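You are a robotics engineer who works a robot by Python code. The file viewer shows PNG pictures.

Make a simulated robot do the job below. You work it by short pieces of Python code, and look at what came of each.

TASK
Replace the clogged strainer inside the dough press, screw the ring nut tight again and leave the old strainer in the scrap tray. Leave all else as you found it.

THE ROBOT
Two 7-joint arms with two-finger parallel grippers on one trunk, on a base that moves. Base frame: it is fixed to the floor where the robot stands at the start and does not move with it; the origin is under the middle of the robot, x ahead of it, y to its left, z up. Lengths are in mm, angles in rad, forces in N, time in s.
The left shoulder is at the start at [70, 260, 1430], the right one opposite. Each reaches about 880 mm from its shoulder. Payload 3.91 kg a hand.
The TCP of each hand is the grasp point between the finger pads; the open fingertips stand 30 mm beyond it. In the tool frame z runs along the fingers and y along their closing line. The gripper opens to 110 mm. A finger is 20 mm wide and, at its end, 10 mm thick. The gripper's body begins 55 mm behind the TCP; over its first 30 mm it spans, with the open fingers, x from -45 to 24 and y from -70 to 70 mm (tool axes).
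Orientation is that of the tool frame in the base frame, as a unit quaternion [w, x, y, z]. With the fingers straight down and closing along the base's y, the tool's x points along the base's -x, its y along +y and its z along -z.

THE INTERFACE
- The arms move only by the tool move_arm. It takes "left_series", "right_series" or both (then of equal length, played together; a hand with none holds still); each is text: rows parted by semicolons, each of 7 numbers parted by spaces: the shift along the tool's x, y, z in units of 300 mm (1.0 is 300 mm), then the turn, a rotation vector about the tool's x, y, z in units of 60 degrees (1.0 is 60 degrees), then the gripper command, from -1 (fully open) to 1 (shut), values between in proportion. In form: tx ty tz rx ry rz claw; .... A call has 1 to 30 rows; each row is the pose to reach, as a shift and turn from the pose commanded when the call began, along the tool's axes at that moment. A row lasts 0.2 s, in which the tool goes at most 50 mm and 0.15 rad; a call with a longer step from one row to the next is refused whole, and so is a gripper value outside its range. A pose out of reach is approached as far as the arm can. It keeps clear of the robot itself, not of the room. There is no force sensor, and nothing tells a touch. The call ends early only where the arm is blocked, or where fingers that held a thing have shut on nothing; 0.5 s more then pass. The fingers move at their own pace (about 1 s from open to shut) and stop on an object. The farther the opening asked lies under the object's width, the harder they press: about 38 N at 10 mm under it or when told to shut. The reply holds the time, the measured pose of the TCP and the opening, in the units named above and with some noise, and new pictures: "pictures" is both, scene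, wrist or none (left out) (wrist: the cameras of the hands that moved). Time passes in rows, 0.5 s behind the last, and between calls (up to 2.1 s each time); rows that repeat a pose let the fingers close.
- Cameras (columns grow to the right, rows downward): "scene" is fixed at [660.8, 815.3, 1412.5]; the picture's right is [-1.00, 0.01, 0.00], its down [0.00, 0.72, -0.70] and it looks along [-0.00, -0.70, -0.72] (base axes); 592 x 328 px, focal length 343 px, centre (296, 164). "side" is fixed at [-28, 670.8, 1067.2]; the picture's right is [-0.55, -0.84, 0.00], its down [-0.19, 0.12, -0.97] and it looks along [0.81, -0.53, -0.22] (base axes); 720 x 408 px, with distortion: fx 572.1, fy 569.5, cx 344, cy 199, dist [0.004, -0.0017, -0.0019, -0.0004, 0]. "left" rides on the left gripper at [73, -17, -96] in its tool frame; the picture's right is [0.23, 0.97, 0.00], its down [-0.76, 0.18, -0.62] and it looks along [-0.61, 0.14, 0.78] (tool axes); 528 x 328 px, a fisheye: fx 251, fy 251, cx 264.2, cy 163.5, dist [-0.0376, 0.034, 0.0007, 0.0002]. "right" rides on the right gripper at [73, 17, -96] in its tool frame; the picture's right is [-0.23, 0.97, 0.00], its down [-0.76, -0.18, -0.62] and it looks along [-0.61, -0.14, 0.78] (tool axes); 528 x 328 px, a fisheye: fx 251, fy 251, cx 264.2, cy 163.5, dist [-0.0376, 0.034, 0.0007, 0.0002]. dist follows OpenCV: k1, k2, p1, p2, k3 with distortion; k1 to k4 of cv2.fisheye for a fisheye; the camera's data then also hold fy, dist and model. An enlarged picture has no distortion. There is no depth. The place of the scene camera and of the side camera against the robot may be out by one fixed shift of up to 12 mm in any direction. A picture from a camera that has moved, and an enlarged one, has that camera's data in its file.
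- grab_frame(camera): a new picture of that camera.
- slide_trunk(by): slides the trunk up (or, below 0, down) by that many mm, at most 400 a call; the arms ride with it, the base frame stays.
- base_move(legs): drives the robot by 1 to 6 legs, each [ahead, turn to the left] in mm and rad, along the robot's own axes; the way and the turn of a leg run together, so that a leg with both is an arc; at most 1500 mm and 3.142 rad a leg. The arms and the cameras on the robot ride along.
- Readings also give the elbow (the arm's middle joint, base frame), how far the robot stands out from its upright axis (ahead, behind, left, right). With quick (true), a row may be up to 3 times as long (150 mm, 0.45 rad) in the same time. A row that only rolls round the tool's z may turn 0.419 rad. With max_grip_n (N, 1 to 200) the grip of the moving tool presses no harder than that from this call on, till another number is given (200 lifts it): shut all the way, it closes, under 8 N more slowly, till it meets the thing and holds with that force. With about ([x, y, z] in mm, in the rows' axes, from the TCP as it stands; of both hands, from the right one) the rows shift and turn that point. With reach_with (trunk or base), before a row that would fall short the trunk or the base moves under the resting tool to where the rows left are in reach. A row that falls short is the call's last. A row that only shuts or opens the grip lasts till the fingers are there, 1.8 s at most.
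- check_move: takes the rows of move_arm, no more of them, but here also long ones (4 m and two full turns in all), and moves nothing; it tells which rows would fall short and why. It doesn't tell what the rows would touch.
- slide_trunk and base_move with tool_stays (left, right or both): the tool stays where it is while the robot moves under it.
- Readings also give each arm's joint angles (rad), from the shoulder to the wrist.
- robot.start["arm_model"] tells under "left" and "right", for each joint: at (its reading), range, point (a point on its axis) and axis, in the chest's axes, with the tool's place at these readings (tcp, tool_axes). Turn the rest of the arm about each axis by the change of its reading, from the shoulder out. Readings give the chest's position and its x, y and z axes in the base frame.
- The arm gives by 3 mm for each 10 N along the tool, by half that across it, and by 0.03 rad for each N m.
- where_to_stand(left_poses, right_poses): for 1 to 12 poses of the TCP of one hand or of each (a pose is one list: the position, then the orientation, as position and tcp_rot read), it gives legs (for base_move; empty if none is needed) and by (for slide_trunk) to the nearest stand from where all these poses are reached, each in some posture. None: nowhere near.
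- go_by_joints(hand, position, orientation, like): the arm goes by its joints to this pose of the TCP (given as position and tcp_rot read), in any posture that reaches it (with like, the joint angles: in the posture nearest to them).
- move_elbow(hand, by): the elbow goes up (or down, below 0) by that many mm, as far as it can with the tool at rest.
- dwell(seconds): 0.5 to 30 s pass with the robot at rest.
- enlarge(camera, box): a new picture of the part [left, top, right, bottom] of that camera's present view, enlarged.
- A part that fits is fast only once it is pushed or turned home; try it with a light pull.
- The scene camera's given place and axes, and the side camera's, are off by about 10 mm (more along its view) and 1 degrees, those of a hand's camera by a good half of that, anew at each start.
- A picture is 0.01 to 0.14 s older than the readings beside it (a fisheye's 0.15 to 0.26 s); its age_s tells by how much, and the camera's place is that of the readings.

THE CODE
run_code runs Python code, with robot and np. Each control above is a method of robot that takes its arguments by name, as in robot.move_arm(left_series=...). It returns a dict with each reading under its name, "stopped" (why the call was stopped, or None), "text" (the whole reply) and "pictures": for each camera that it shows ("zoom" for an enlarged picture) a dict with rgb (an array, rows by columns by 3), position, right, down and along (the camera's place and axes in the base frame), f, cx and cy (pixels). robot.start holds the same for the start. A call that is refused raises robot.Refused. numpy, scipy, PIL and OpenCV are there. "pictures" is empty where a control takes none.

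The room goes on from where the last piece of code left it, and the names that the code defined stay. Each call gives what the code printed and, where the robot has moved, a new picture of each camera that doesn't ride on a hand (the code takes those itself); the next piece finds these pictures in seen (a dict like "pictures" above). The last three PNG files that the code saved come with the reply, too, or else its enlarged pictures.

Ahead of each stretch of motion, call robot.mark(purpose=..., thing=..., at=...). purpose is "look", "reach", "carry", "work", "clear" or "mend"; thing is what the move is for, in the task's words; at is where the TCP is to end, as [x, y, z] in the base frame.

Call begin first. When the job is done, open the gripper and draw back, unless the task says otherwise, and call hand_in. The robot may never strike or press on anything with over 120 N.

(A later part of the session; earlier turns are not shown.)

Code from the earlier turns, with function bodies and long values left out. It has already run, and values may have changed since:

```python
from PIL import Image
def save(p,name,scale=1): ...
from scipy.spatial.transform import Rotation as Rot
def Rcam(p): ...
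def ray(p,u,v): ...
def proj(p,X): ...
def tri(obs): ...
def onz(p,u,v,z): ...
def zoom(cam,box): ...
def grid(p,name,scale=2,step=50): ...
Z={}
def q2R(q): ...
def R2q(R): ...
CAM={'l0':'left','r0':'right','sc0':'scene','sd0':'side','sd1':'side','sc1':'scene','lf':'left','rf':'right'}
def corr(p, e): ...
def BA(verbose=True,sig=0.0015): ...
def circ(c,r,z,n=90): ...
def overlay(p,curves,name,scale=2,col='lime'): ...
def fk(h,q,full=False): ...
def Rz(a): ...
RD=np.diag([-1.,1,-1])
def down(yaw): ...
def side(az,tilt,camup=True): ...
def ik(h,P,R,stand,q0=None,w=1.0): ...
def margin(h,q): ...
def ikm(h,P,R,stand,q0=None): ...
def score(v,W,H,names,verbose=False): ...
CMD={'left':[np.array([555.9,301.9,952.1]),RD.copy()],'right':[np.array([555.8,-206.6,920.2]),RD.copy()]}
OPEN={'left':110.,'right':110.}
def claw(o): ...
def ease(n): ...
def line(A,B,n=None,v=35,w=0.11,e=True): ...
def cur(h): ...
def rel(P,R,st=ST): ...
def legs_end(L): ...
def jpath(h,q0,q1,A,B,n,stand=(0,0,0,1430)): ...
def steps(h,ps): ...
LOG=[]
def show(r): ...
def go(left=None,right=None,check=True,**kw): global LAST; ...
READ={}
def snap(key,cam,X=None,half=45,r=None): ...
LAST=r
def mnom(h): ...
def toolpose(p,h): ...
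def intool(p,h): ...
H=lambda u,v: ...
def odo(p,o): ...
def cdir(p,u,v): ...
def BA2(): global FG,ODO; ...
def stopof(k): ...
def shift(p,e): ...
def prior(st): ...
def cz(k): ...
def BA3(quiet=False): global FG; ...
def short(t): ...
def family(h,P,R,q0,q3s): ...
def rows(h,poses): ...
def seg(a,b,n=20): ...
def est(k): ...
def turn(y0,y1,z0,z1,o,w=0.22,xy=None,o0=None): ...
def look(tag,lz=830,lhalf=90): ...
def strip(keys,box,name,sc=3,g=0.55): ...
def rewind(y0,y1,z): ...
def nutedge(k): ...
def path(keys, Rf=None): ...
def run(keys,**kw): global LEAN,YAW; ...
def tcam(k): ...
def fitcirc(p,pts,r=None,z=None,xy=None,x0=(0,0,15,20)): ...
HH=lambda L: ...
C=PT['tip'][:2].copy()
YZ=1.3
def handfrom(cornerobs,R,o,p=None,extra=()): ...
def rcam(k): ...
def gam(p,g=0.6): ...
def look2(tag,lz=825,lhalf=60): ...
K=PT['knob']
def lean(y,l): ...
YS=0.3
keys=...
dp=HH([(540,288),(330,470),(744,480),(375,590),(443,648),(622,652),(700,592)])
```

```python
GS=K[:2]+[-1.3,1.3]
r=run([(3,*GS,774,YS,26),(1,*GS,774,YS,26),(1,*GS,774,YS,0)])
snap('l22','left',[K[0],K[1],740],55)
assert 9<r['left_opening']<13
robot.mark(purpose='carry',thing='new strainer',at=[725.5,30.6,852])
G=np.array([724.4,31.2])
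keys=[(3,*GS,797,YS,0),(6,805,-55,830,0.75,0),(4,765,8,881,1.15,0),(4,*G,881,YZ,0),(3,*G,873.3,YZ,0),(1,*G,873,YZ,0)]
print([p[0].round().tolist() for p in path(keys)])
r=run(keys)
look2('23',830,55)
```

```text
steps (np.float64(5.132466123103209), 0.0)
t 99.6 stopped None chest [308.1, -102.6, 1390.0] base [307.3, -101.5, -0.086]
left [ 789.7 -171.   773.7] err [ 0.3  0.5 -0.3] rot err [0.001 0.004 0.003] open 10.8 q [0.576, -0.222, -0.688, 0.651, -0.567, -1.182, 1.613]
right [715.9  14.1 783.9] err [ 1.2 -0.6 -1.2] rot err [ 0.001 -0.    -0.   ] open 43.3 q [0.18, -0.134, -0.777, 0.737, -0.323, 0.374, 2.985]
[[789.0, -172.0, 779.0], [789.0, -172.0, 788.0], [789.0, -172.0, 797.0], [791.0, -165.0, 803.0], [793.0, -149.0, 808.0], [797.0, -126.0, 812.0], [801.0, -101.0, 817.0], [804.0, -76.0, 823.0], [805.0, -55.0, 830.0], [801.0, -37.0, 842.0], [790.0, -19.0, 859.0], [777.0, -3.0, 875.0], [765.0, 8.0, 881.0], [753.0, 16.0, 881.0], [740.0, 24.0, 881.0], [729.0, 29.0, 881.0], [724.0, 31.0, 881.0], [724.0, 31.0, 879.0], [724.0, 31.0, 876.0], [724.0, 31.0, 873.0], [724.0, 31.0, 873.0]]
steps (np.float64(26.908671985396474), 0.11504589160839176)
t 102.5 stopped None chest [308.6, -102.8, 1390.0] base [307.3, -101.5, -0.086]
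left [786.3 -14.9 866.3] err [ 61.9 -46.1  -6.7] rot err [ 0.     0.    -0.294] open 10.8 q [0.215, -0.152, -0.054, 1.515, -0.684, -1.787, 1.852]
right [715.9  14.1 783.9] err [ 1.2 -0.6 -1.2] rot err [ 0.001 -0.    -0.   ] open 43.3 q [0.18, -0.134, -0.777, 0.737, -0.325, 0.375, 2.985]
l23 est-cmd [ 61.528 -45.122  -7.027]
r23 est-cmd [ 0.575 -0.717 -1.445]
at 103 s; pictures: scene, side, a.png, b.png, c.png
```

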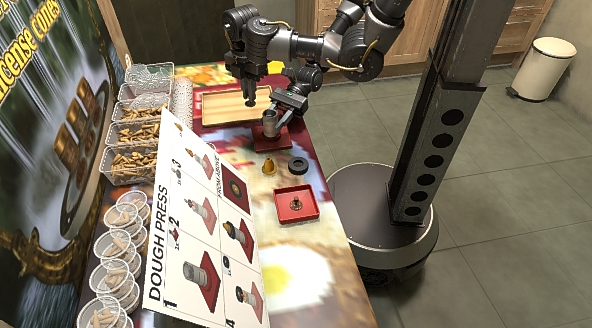

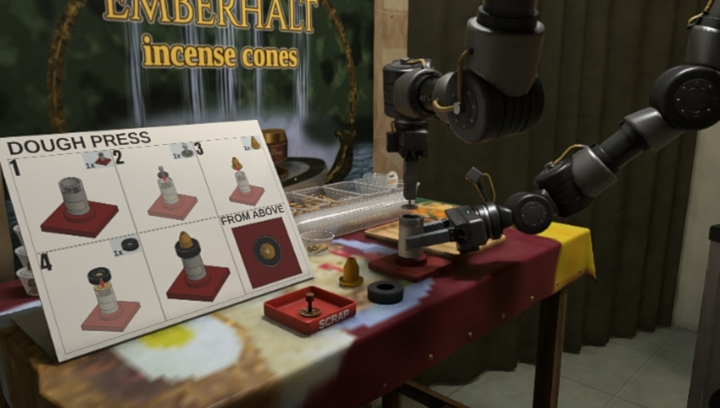

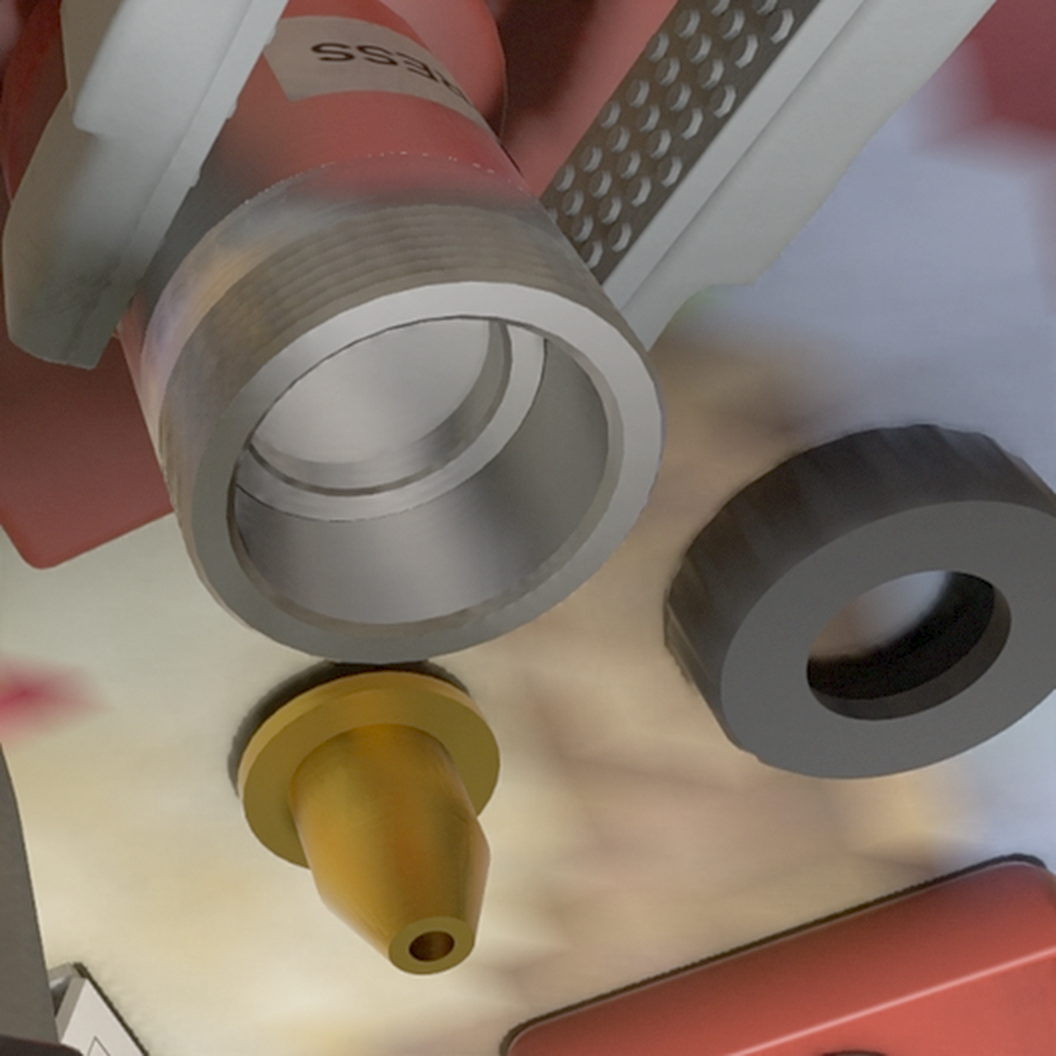

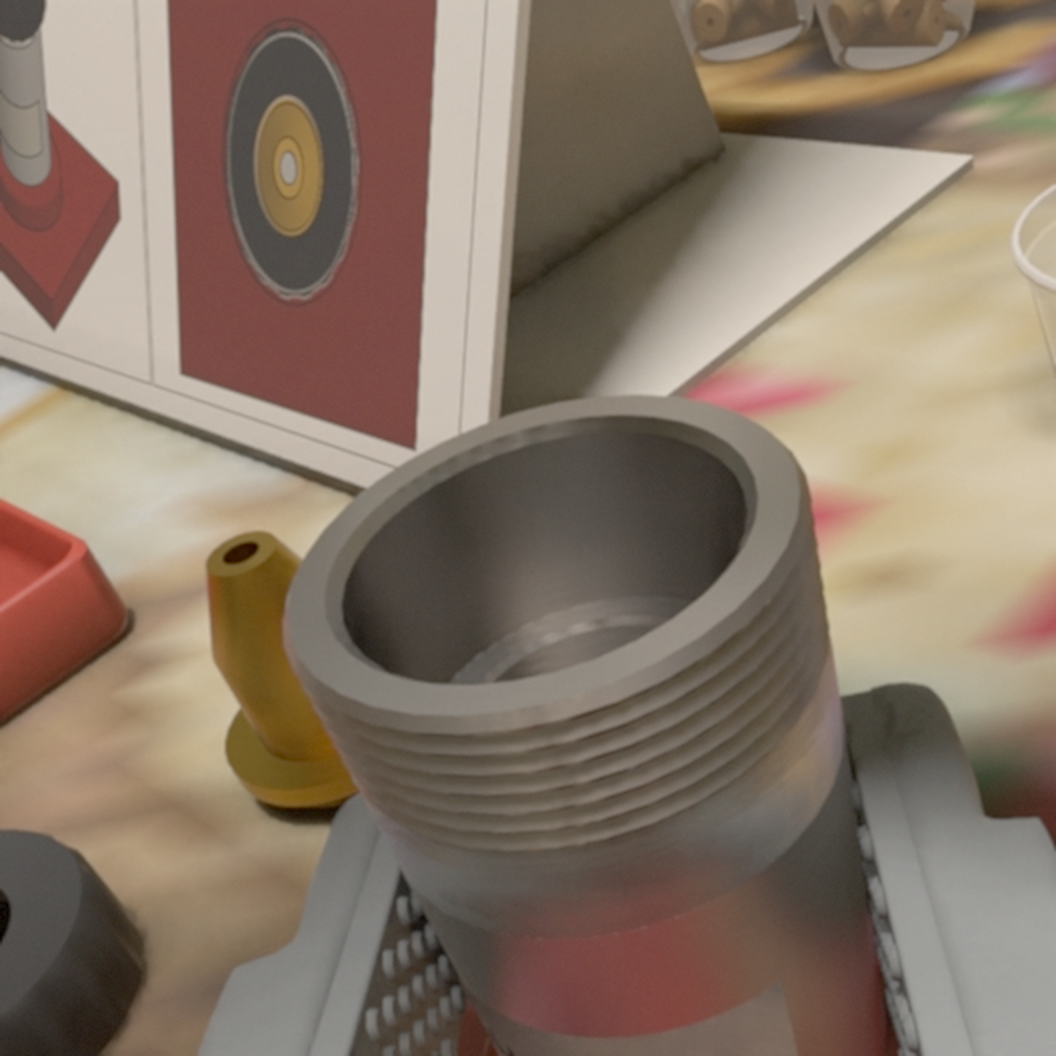

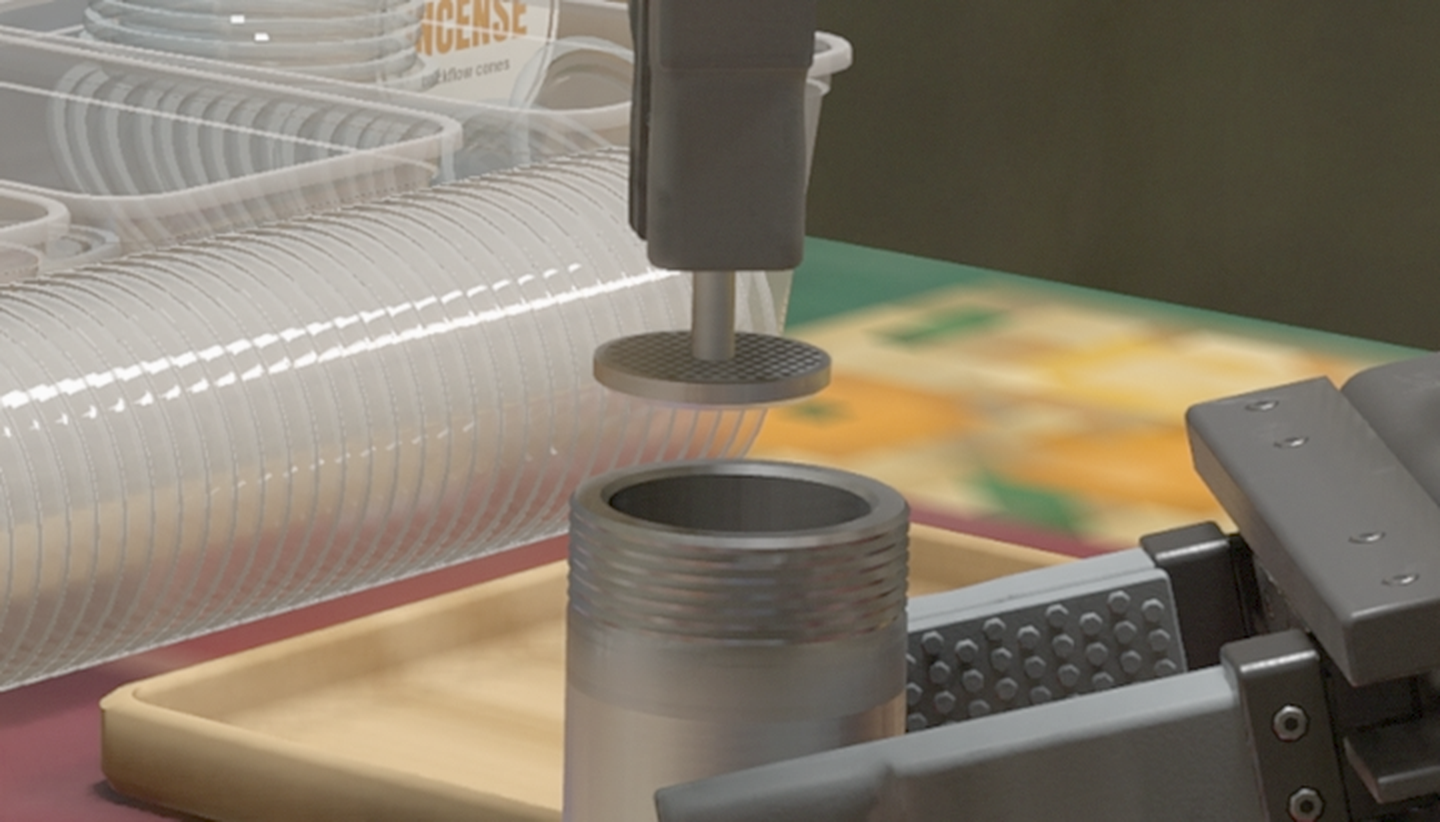

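```python
print(LAST['text']); print(est('l23')[0], Rot.from_matrix(est('l23')[1]@RD.T).as_rotvec())
family('left',est('l23')[0],down(1.0),LAST['left_joint angles'],np.arange(-1,1.1,.25))
```

```text
time: 102.5
left_position: [786.3, -14.9, 866.3]
left_tcp_rot: [0.0, -0.482, 0.876, 0.0]
left_opening: 10.8
left_joint angles: [0.215, -0.152, -0.054, 1.515, -0.684, -1.787, 1.852]
left_elbow: [506.0, 83.0, 1030.0]
left hand out of reach, approached as far as the arm can: row 12 (row 12: the arm would meet the robot's body; short by 16.0 mm and 0.07 rad)
right_position: [715.9, 14.1, 783.9]
right_tcp_rot: [-0.3, 0.685, 0.374, 0.549]
right_opening: 43.3
right_joint angles: [0.18, -0.134, -0.777, 0.737, -0.325, 0.375, 2.985]
right_elbow: [449.3, -301.2, 1027.5]
left joints allow a turn about the tool's z of: [0.0, -2.443]
trunk travel left (down, up): [-900.0, 40.0]
robot x, y, heading: [307.3, -101.5, -0.086]
stands out: [529.0, 284.0, 325.0, 324.0]
chest position: [308.6, -102.8, 1390.0]
chest axes: [[0.9962, -0.0874, -0.0005], [0.0874, 0.9962, 0.0001], [0.0005, -0.0002, 1.0]]
[785.928 -13.922 865.973] [ 0.    -0.     1.006]
    [ 0.25 -0.19  0.06  1.46 -1.   -1.81  2.06] 0.0 [ 516.   70. 1038.]
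    [ 0.22 -0.16 -0.03  1.5  -0.75 -1.79  1.89] 0.0 [ 507.   81. 1033.]
    [ 0.21 -0.13 -0.13  1.53 -0.5  -1.77  1.73] 0.0 [ 502.   90. 1030.]
    [ 0.2  -0.1  -0.22  1.55 -0.25 -1.77  1.57] 0.0 [ 500.  100. 1028.]
    [ 0.2  -0.07 -0.31  1.55  0.   -1.76  1.4 ] 0.0 [ 501.  108. 1027.]
    [ 0.22 -0.04 -0.4   1.55  0.25 -1.77  1.24] 0.0 [ 506.  114. 1028.]
    [ 0.24 -0.02 -0.49  1.53  0.5  -1.77  1.08] 0.0 [ 514.  119. 1030.]
    [ 0.27 -0.   -0.58  1.5   0.75 -1.79  0.91] 0.0 [ 525.  122. 1033.]
    [ 0.32  0.01 -0.67  1.46  1.   -1.81  0.74] 0.0 [ 539.  123. 1038.]
at 103 s; pictures: none, as the robot has not moved
```

```python
def go(left=None,right=None,check=True,**kw):
    global LAST
    a={}
    if left: a['left_series']=rows('left',left)
    if right: a['right_series']=rows('right',right)
    if check:
        c=robot.check_move(**a)
        if 'every row is in reach' not in c['text']: raise RuntimeError(c['text'])
    r=robot.move_arm(**a,**kw)
    for h,ps in (('left',left),('right',right)):
        if ps: CMD[h]=[np.array(ps[-1][0],float),ps[-1][1].copy()]; OPEN[h]=ps[-1][2]
    LAST=r; LOG.append((r,{h:cur(h) for h in CMD})); show(r)
    if r['stopped'] or 'out of reach' in r['text']: raise RuntimeError(r['text'])
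    return r
P0=est('l23')[0]
r=robot.move_elbow(hand='left',by=-10); LAST=r; print(r['text'])
snap('l24','left',P0-[0,0,35],55); save(gam(Z['l24'],.8),'a.png',2); print(est('l24')[0],Rot.from_matrix(est('l24')[1]@RD.T).as_rotvec())
```

```text
time: 103.4
left_position: [785.9, -14.3, 867.3]
left_tcp_rot: [0.0, -0.482, 0.876, 0.0]
left_opening: 10.8
left_joint angles: [0.201, -0.119, -0.15, 1.541, -0.422, -1.773, 1.679]
left_elbow: [496.7, 91.4, 1026.1]
right_position: [715.9, 14.1, 783.9]
right_tcp_rot: [-0.3, 0.685, 0.374, 0.549]
right_opening: 43.3
right_joint angles: [0.183, -0.136, -0.777, 0.728, -0.323, 0.379, 2.983]
right_elbow: [452.7, -301.8, 1027.0]
trunk travel left (down, up): [-900.0, 40.0]
robot x, y, heading: [307.2, -101.5, -0.086]
stands out: [530.0, 284.0, 324.0, 324.0]
chest position: [308.3, -102.7, 1390.9]
chest axes: [[0.9962, -0.0874, -0.0001], [0.0874, 0.9962, -0.0001], [0.0001, 0.0001, 1.0]]
[785.886 -13.434 867.242] [-0.    -0.     1.006]
at 103 s; pictures: scene, side, a.png
```

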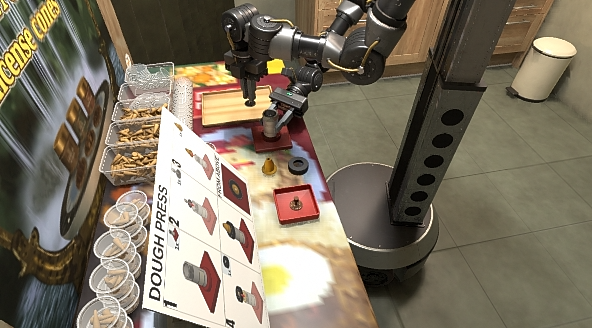

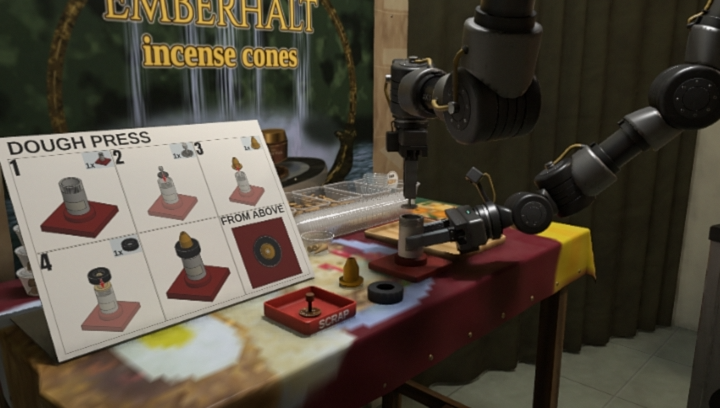

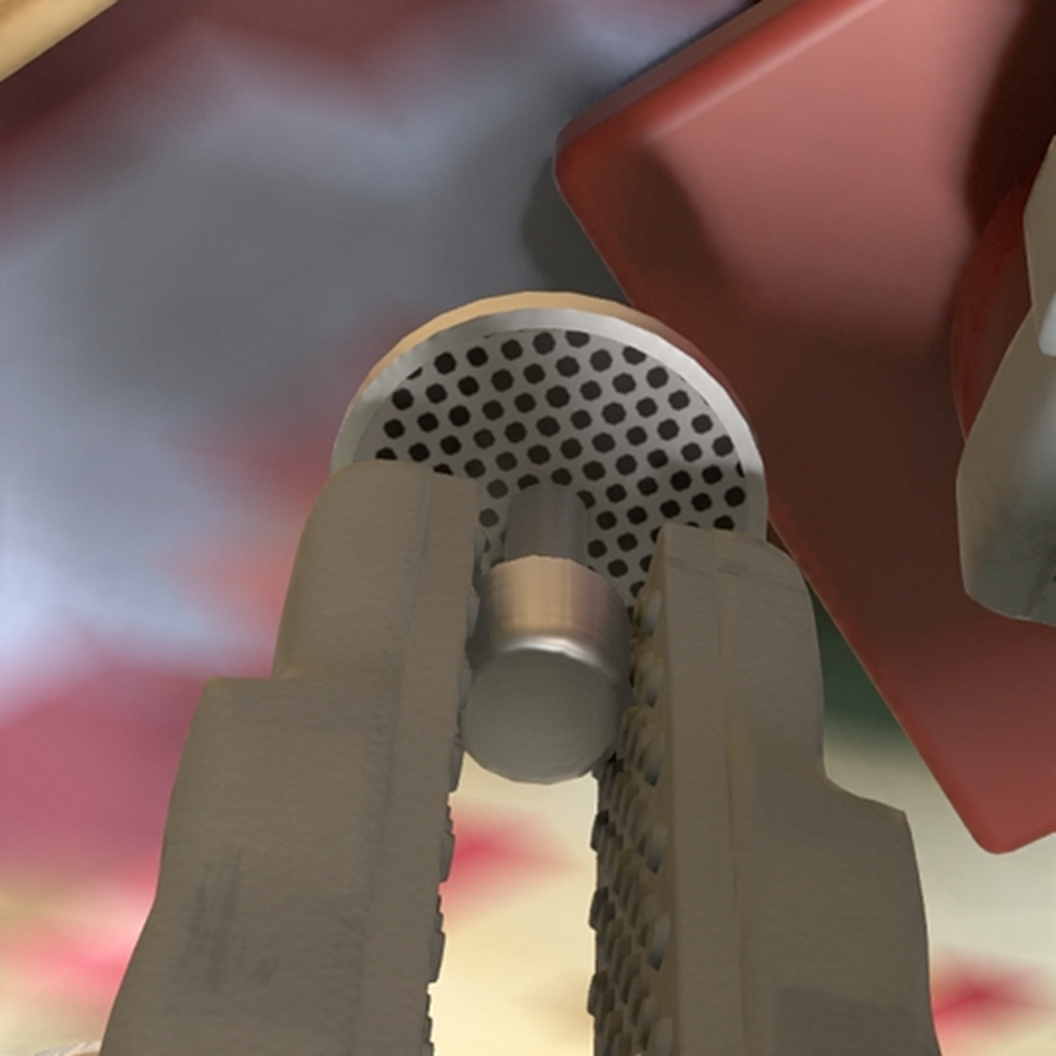

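```python
CMD['left']=[np.array([785.3,-13.7,866.8]),down(1.006)]; YAW=1.006
print('in hand',fitcirc(tcam('l24'),HH([(550,308),(334,470),(768,520),(400,362),(700,372)]),r=16.32,x0=(0,0,47,16)),onz(tcam('l24'),*H(541,716),20.5))
G=np.array([724.6,31.0]); YI=1.45
r=run([(3,768,10,879,1.25,0),(4,*G,879,YI,0),(3,*G,873.8,YI,0),(1,*G,873.5,YI,0)])
look2('25',830,55)
```

```text
in hand (array([-0.725,  0.08 , 46.43 , 16.32 ]), np.float64(0.21)) [-1.414  0.354 20.5  ]
steps (np.float64(15.983238191371735), 0.10356135108213359)
t 105.6 stopped None chest [308.4, -102.8, 1391.1] base [307.3, -101.5, -0.086]
left [724.   31.1 871.7] err [-0.6  0.1 -1.8] rot err [ 0.002  0.004 -0.002] open 10.8 q [0.012, -0.049, -0.182, 1.803, -0.176, -1.831, 1.888]
right [715.9  14.1 783.9] err [ 1.2 -0.6 -1.2] rot err [ 0.001 -0.    -0.   ] open 43.3 q [0.183, -0.138, -0.777, 0.726, -0.323, 0.38, 2.983]
l25 est-cmd [-0.313  0.35  -2.455]
r25 est-cmd [ 0.59  -0.711 -1.426]
at 106 s; pictures: scene, side, a.png, b.png, c.png
```

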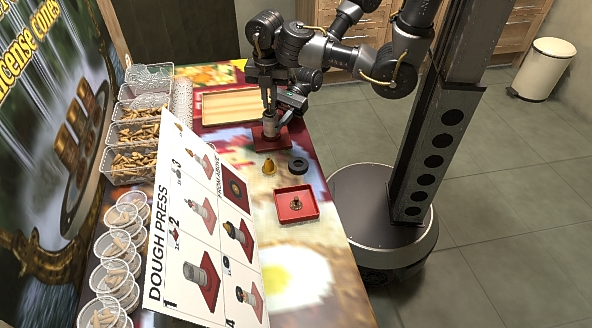

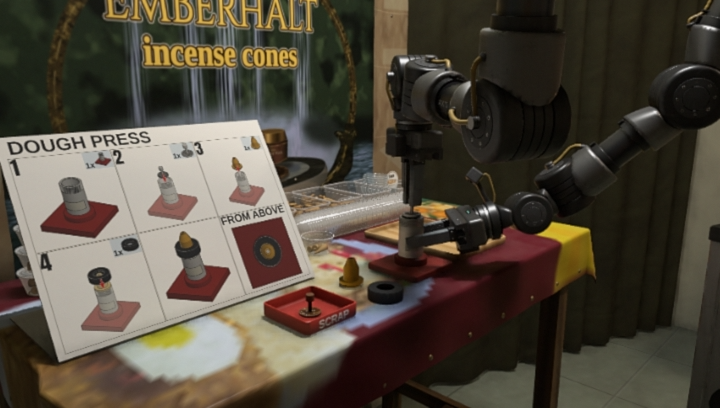

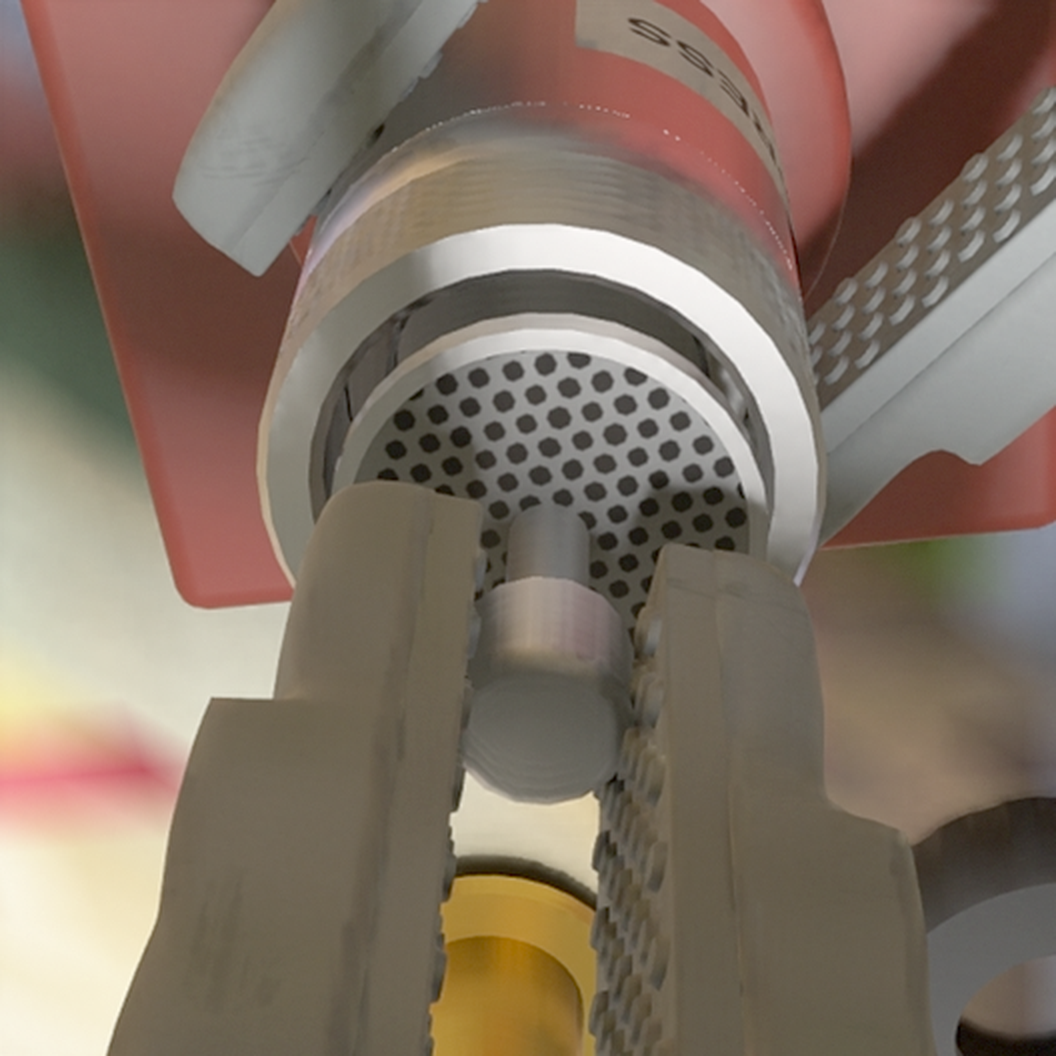

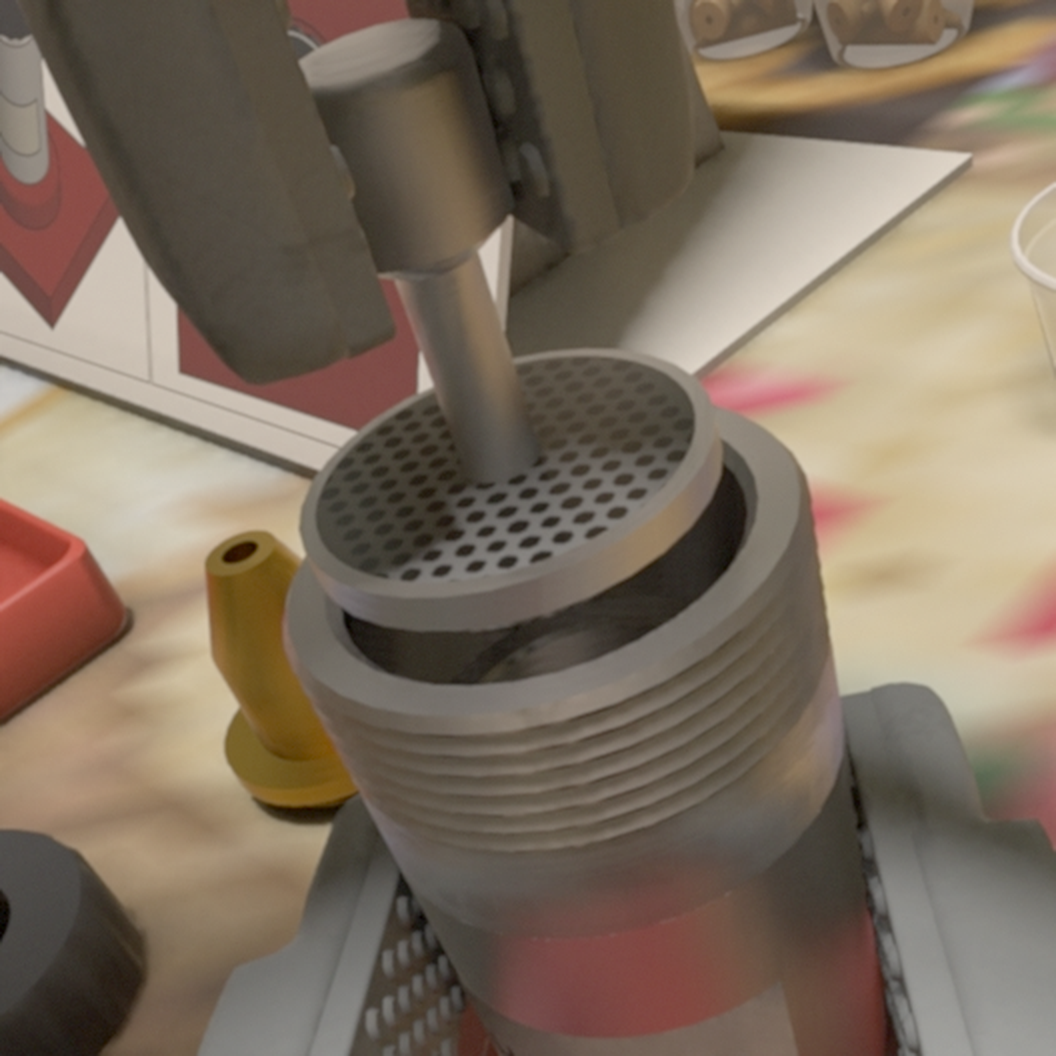

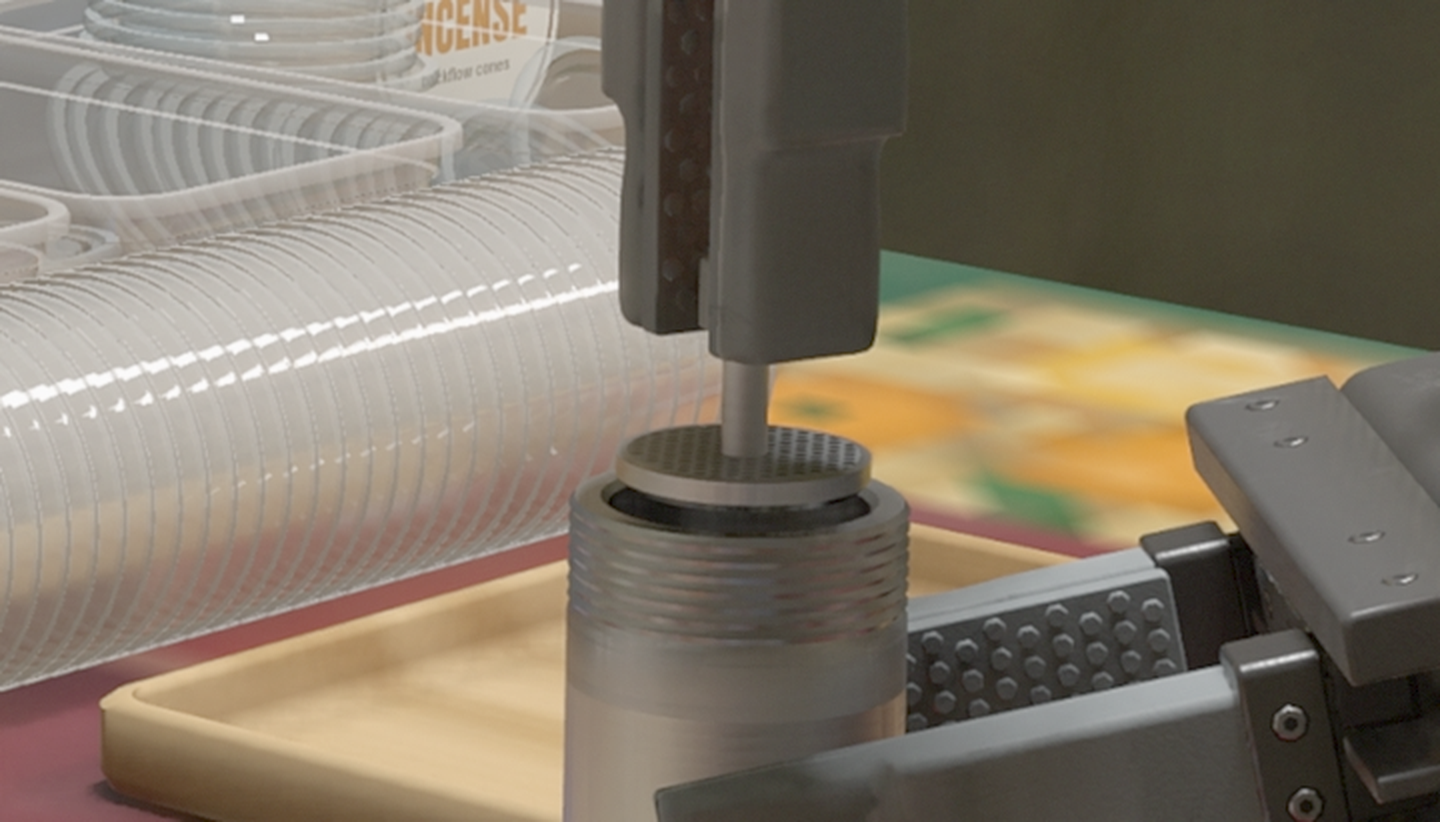

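```python
p=rcam('r25')
bpts=HH([(330,615),(450,684),(757,500),(640,415),(640,641),(380,530)])
print('bore chamfer top',fitcirc(rcam('r19'),bpts,z=819.5), fitcirc(rcam('r19'),bpts,xy=C,x0=(0,0,819,18)))
dp=HH([(300,525),(410,598),(712,420),(590,349),(600,552),(370,425)])
print('disc R',fitcirc(p,dp,r=16.32,x0=(725,30,826,16)),fitcirc(p,dp,z=826.3))
print('tri',tri([(p,*H(504,463)),(cz('sd25'),*H(744,451))]))
print('side: C at',(proj(cz('sd25'),[[*C,819],[*C,825]])+.5)*2-.5,'seen barrel',(570+909)/2,'disc',(616+872)/2)
print('L barrel',fitcirc(tcam('l25'),HH([(540,269),(309,480),(787,500),(390,317),(700,330)]),r=17.9,x0=(0,0,53,16)),'disc',fitcirc(tcam('l25'),HH([(550,329),(335,490),(769,540),(400,383),(700,393)]),r=16.32,x0=(0,0,47,16)))
```

```text
bore chamfer top (array([725.776,  29.582, 819.5  ,  17.45 ]), np.float64(1.07)) (array([725.543,  30.575, 818.996,  17.557]), np.float64(1.49))
disc R (array([724.626,  30.1  , 826.629,  16.32 ]), np.float64(0.16)) (array([724.854,  30.695, 826.3  ,  16.429]), np.float64(0.16))
tri (array([724.889,  31.026, 825.626]), [0.5, 0.5])
side: C at [[740.294 495.823]
 [741.506 451.035]] seen barrel 739.5 disc 744.0
L barrel (array([ 1.456, -0.675, 47.919, 17.9  ]), np.float64(0.31)) disc (array([-0.467,  0.051, 45.808, 16.32 ]), np.float64(0.24))
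at 106 s; pictures: none, as the robot has not moved
```

```python
G=G+[0.8,0.0]
r=run([(2,*G,872,YI,0),(6,*G,853.2,YI,0),(1,*G,852.7,YI,0)])
look2('26',825,60)
```

```text
steps (np.float64(4.148700772292727), 0.0)
t 107.5 stopped None chest [308.2, -103.0, 1391.1] base [307.3, -101.5, -0.086]
left [725.4  31.4 850.3] err [ 0.   0.4 -2.4] rot err [-0.001  0.004 -0.002] open 10.8 q [0.012, -0.037, -0.188, 1.74, -0.171, -1.766, 1.892]
right [715.9  14.1 783.9] err [ 1.2 -0.6 -1.2] rot err [ 0.001 -0.    -0.   ] open 43.3 q [0.183, -0.138, -0.777, 0.726, -0.323, 0.38, 2.983]
l26 est-cmd [ 0.105  0.387 -2.062]
r26 est-cmd [ 0.572 -0.686 -1.402]
at 108 s; pictures: scene, side, a.png, b.png, c.png
```

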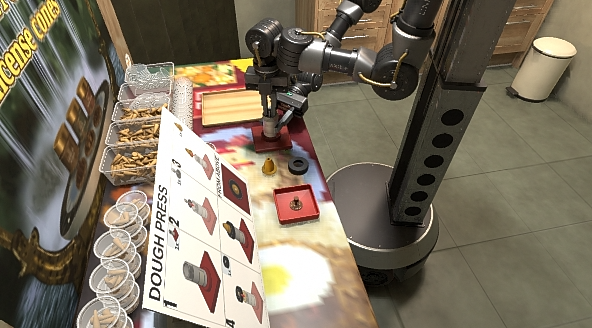

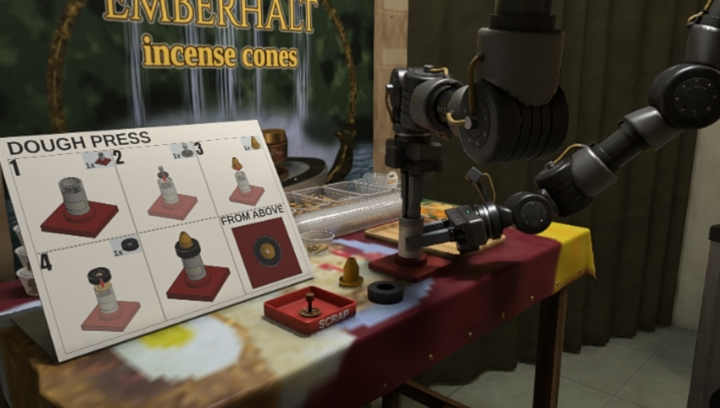

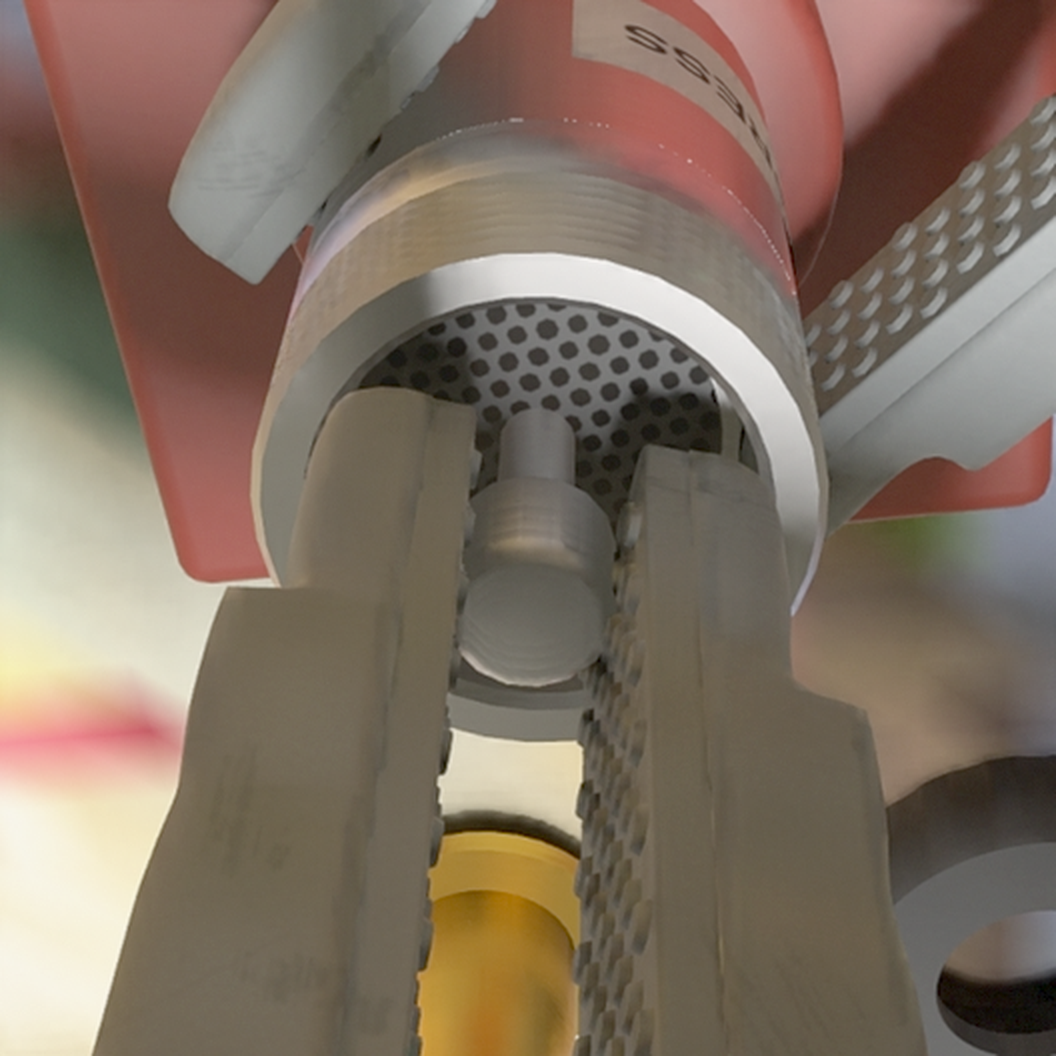

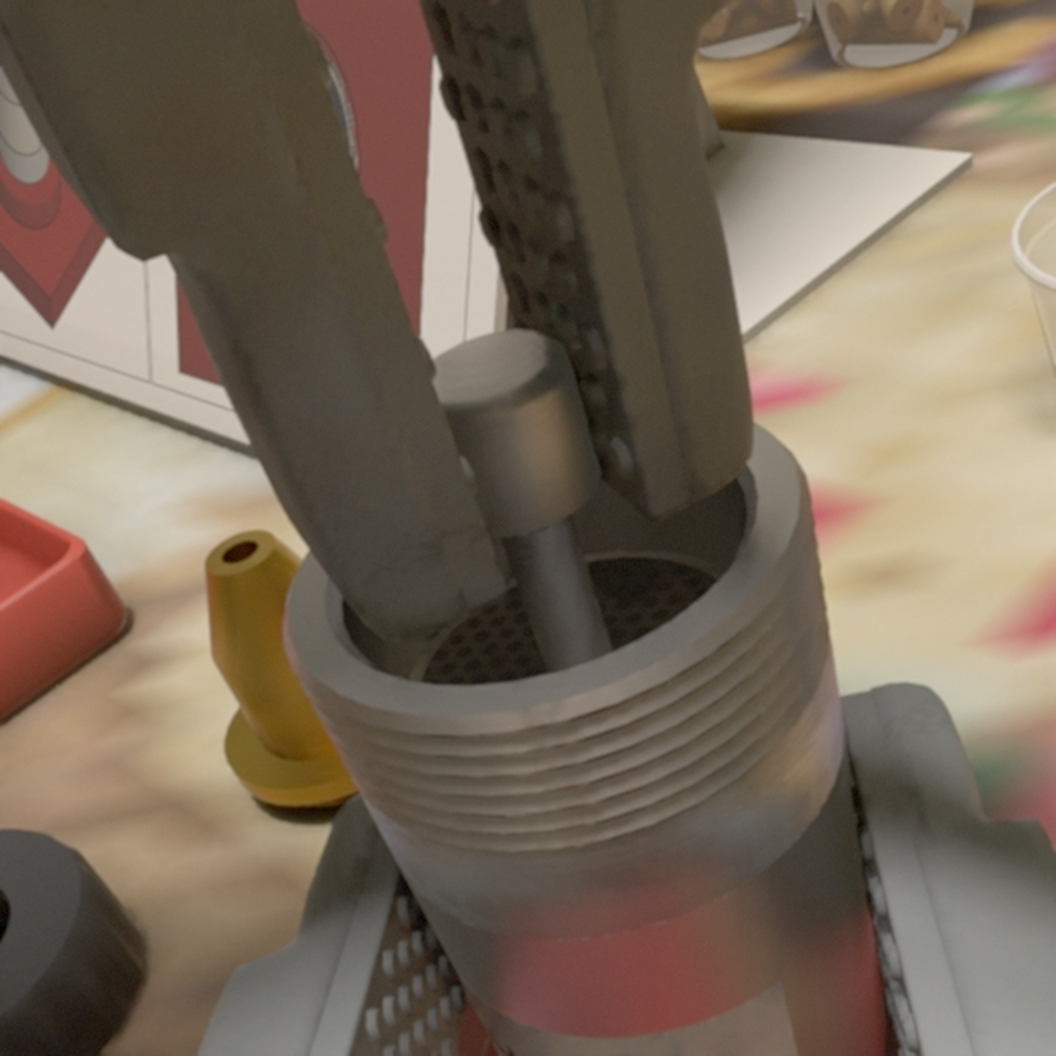

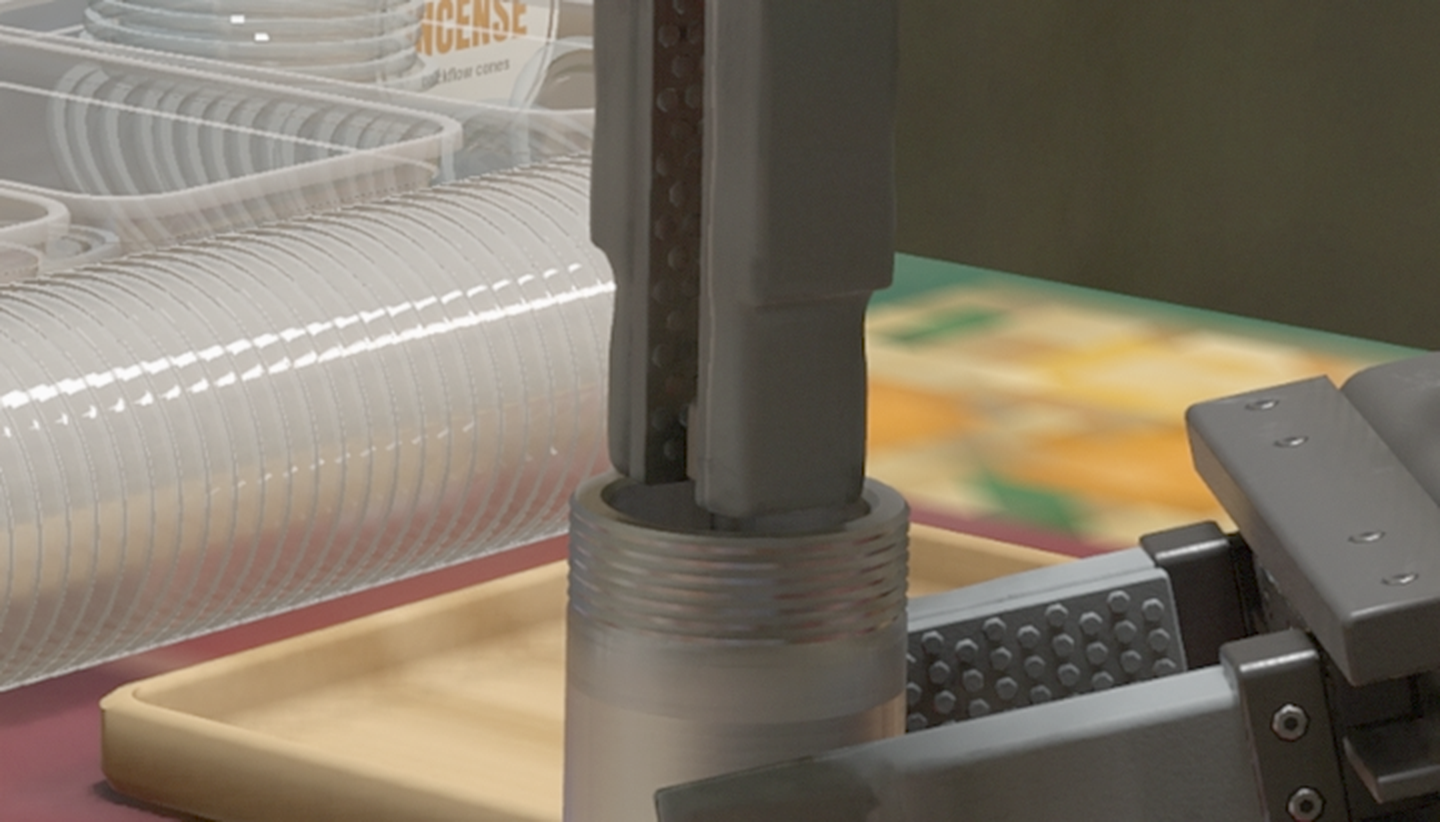

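```python
CMD['left'][0]=CMD['left'][0]+[-0.2,0.8,-1.6]; G=CMD['left'][0][:2].copy(); z0=CMD['left'][0][2]
NT=tri([(rcam('r19'),*H(241+6,552)),(cz('l23'),*H(432,945)),(cz('sd21'),*H(17,785))]); print(NT, onz(tcam('l16'),264,264,0))
robot.mark(purpose='reach',thing='nozzle of the dough press',at=[724,159,760])
GN=np.array([723.5,159.2])
r=run([(1,*G,z0,YI,22),(3,*G,873,YI,30),(4,724,120,850,YZ+.05,44),(4,*GN,795,YZ,44),(3,*GN,766,YZ,44),(1,*GN,765,YZ,44)])
snap('l27','left',[*GN,745],70); save(gam(Z['l27'],.8),'a.png',2)
Z['r27']=zoom('right',[160,20,330,165]);CAM['r27']='right';READ['r27']=LAST
strip(['r17','r27'],[130,150,430,400],'b.png',2,0.6)
Z['sd27']=zoom('side',[370,175,450,235]);CAM['sd27']='side'; strip(['sd15b','sd27'],[260,200,480,340],'c.png',3,0.6)
print(est('l27')[0])
```

```text
(array([724.879, 160.27 , 764.308]), [0.8, 0.9, 0.3]) [12.468 -2.975  0.   ]
steps (np.float64(30.388047802921676), 0.033333333333333354)
t 111.4 stopped None chest [308.2, -102.8, 1391.1] base [307.2, -101.5, -0.086]
left [722.9 158.4 764.7] err [-0.6 -0.8 -0.3] rot err [-0.004  0.002  0.001] open 42.9 q [-0.031, 0.009, 0.143, 1.518, -0.187, -1.489, 1.433]
right [715.9  14.1 783.9] err [ 1.2 -0.6 -1.2] rot err [ 0.001 -0.    -0.   ] open 43.3 q [0.183, -0.136, -0.777, 0.726, -0.323, 0.379, 2.983]
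[723.488 159.03  764.691]
at 111 s; pictures: scene, side, a.png, b.png, c.png
```

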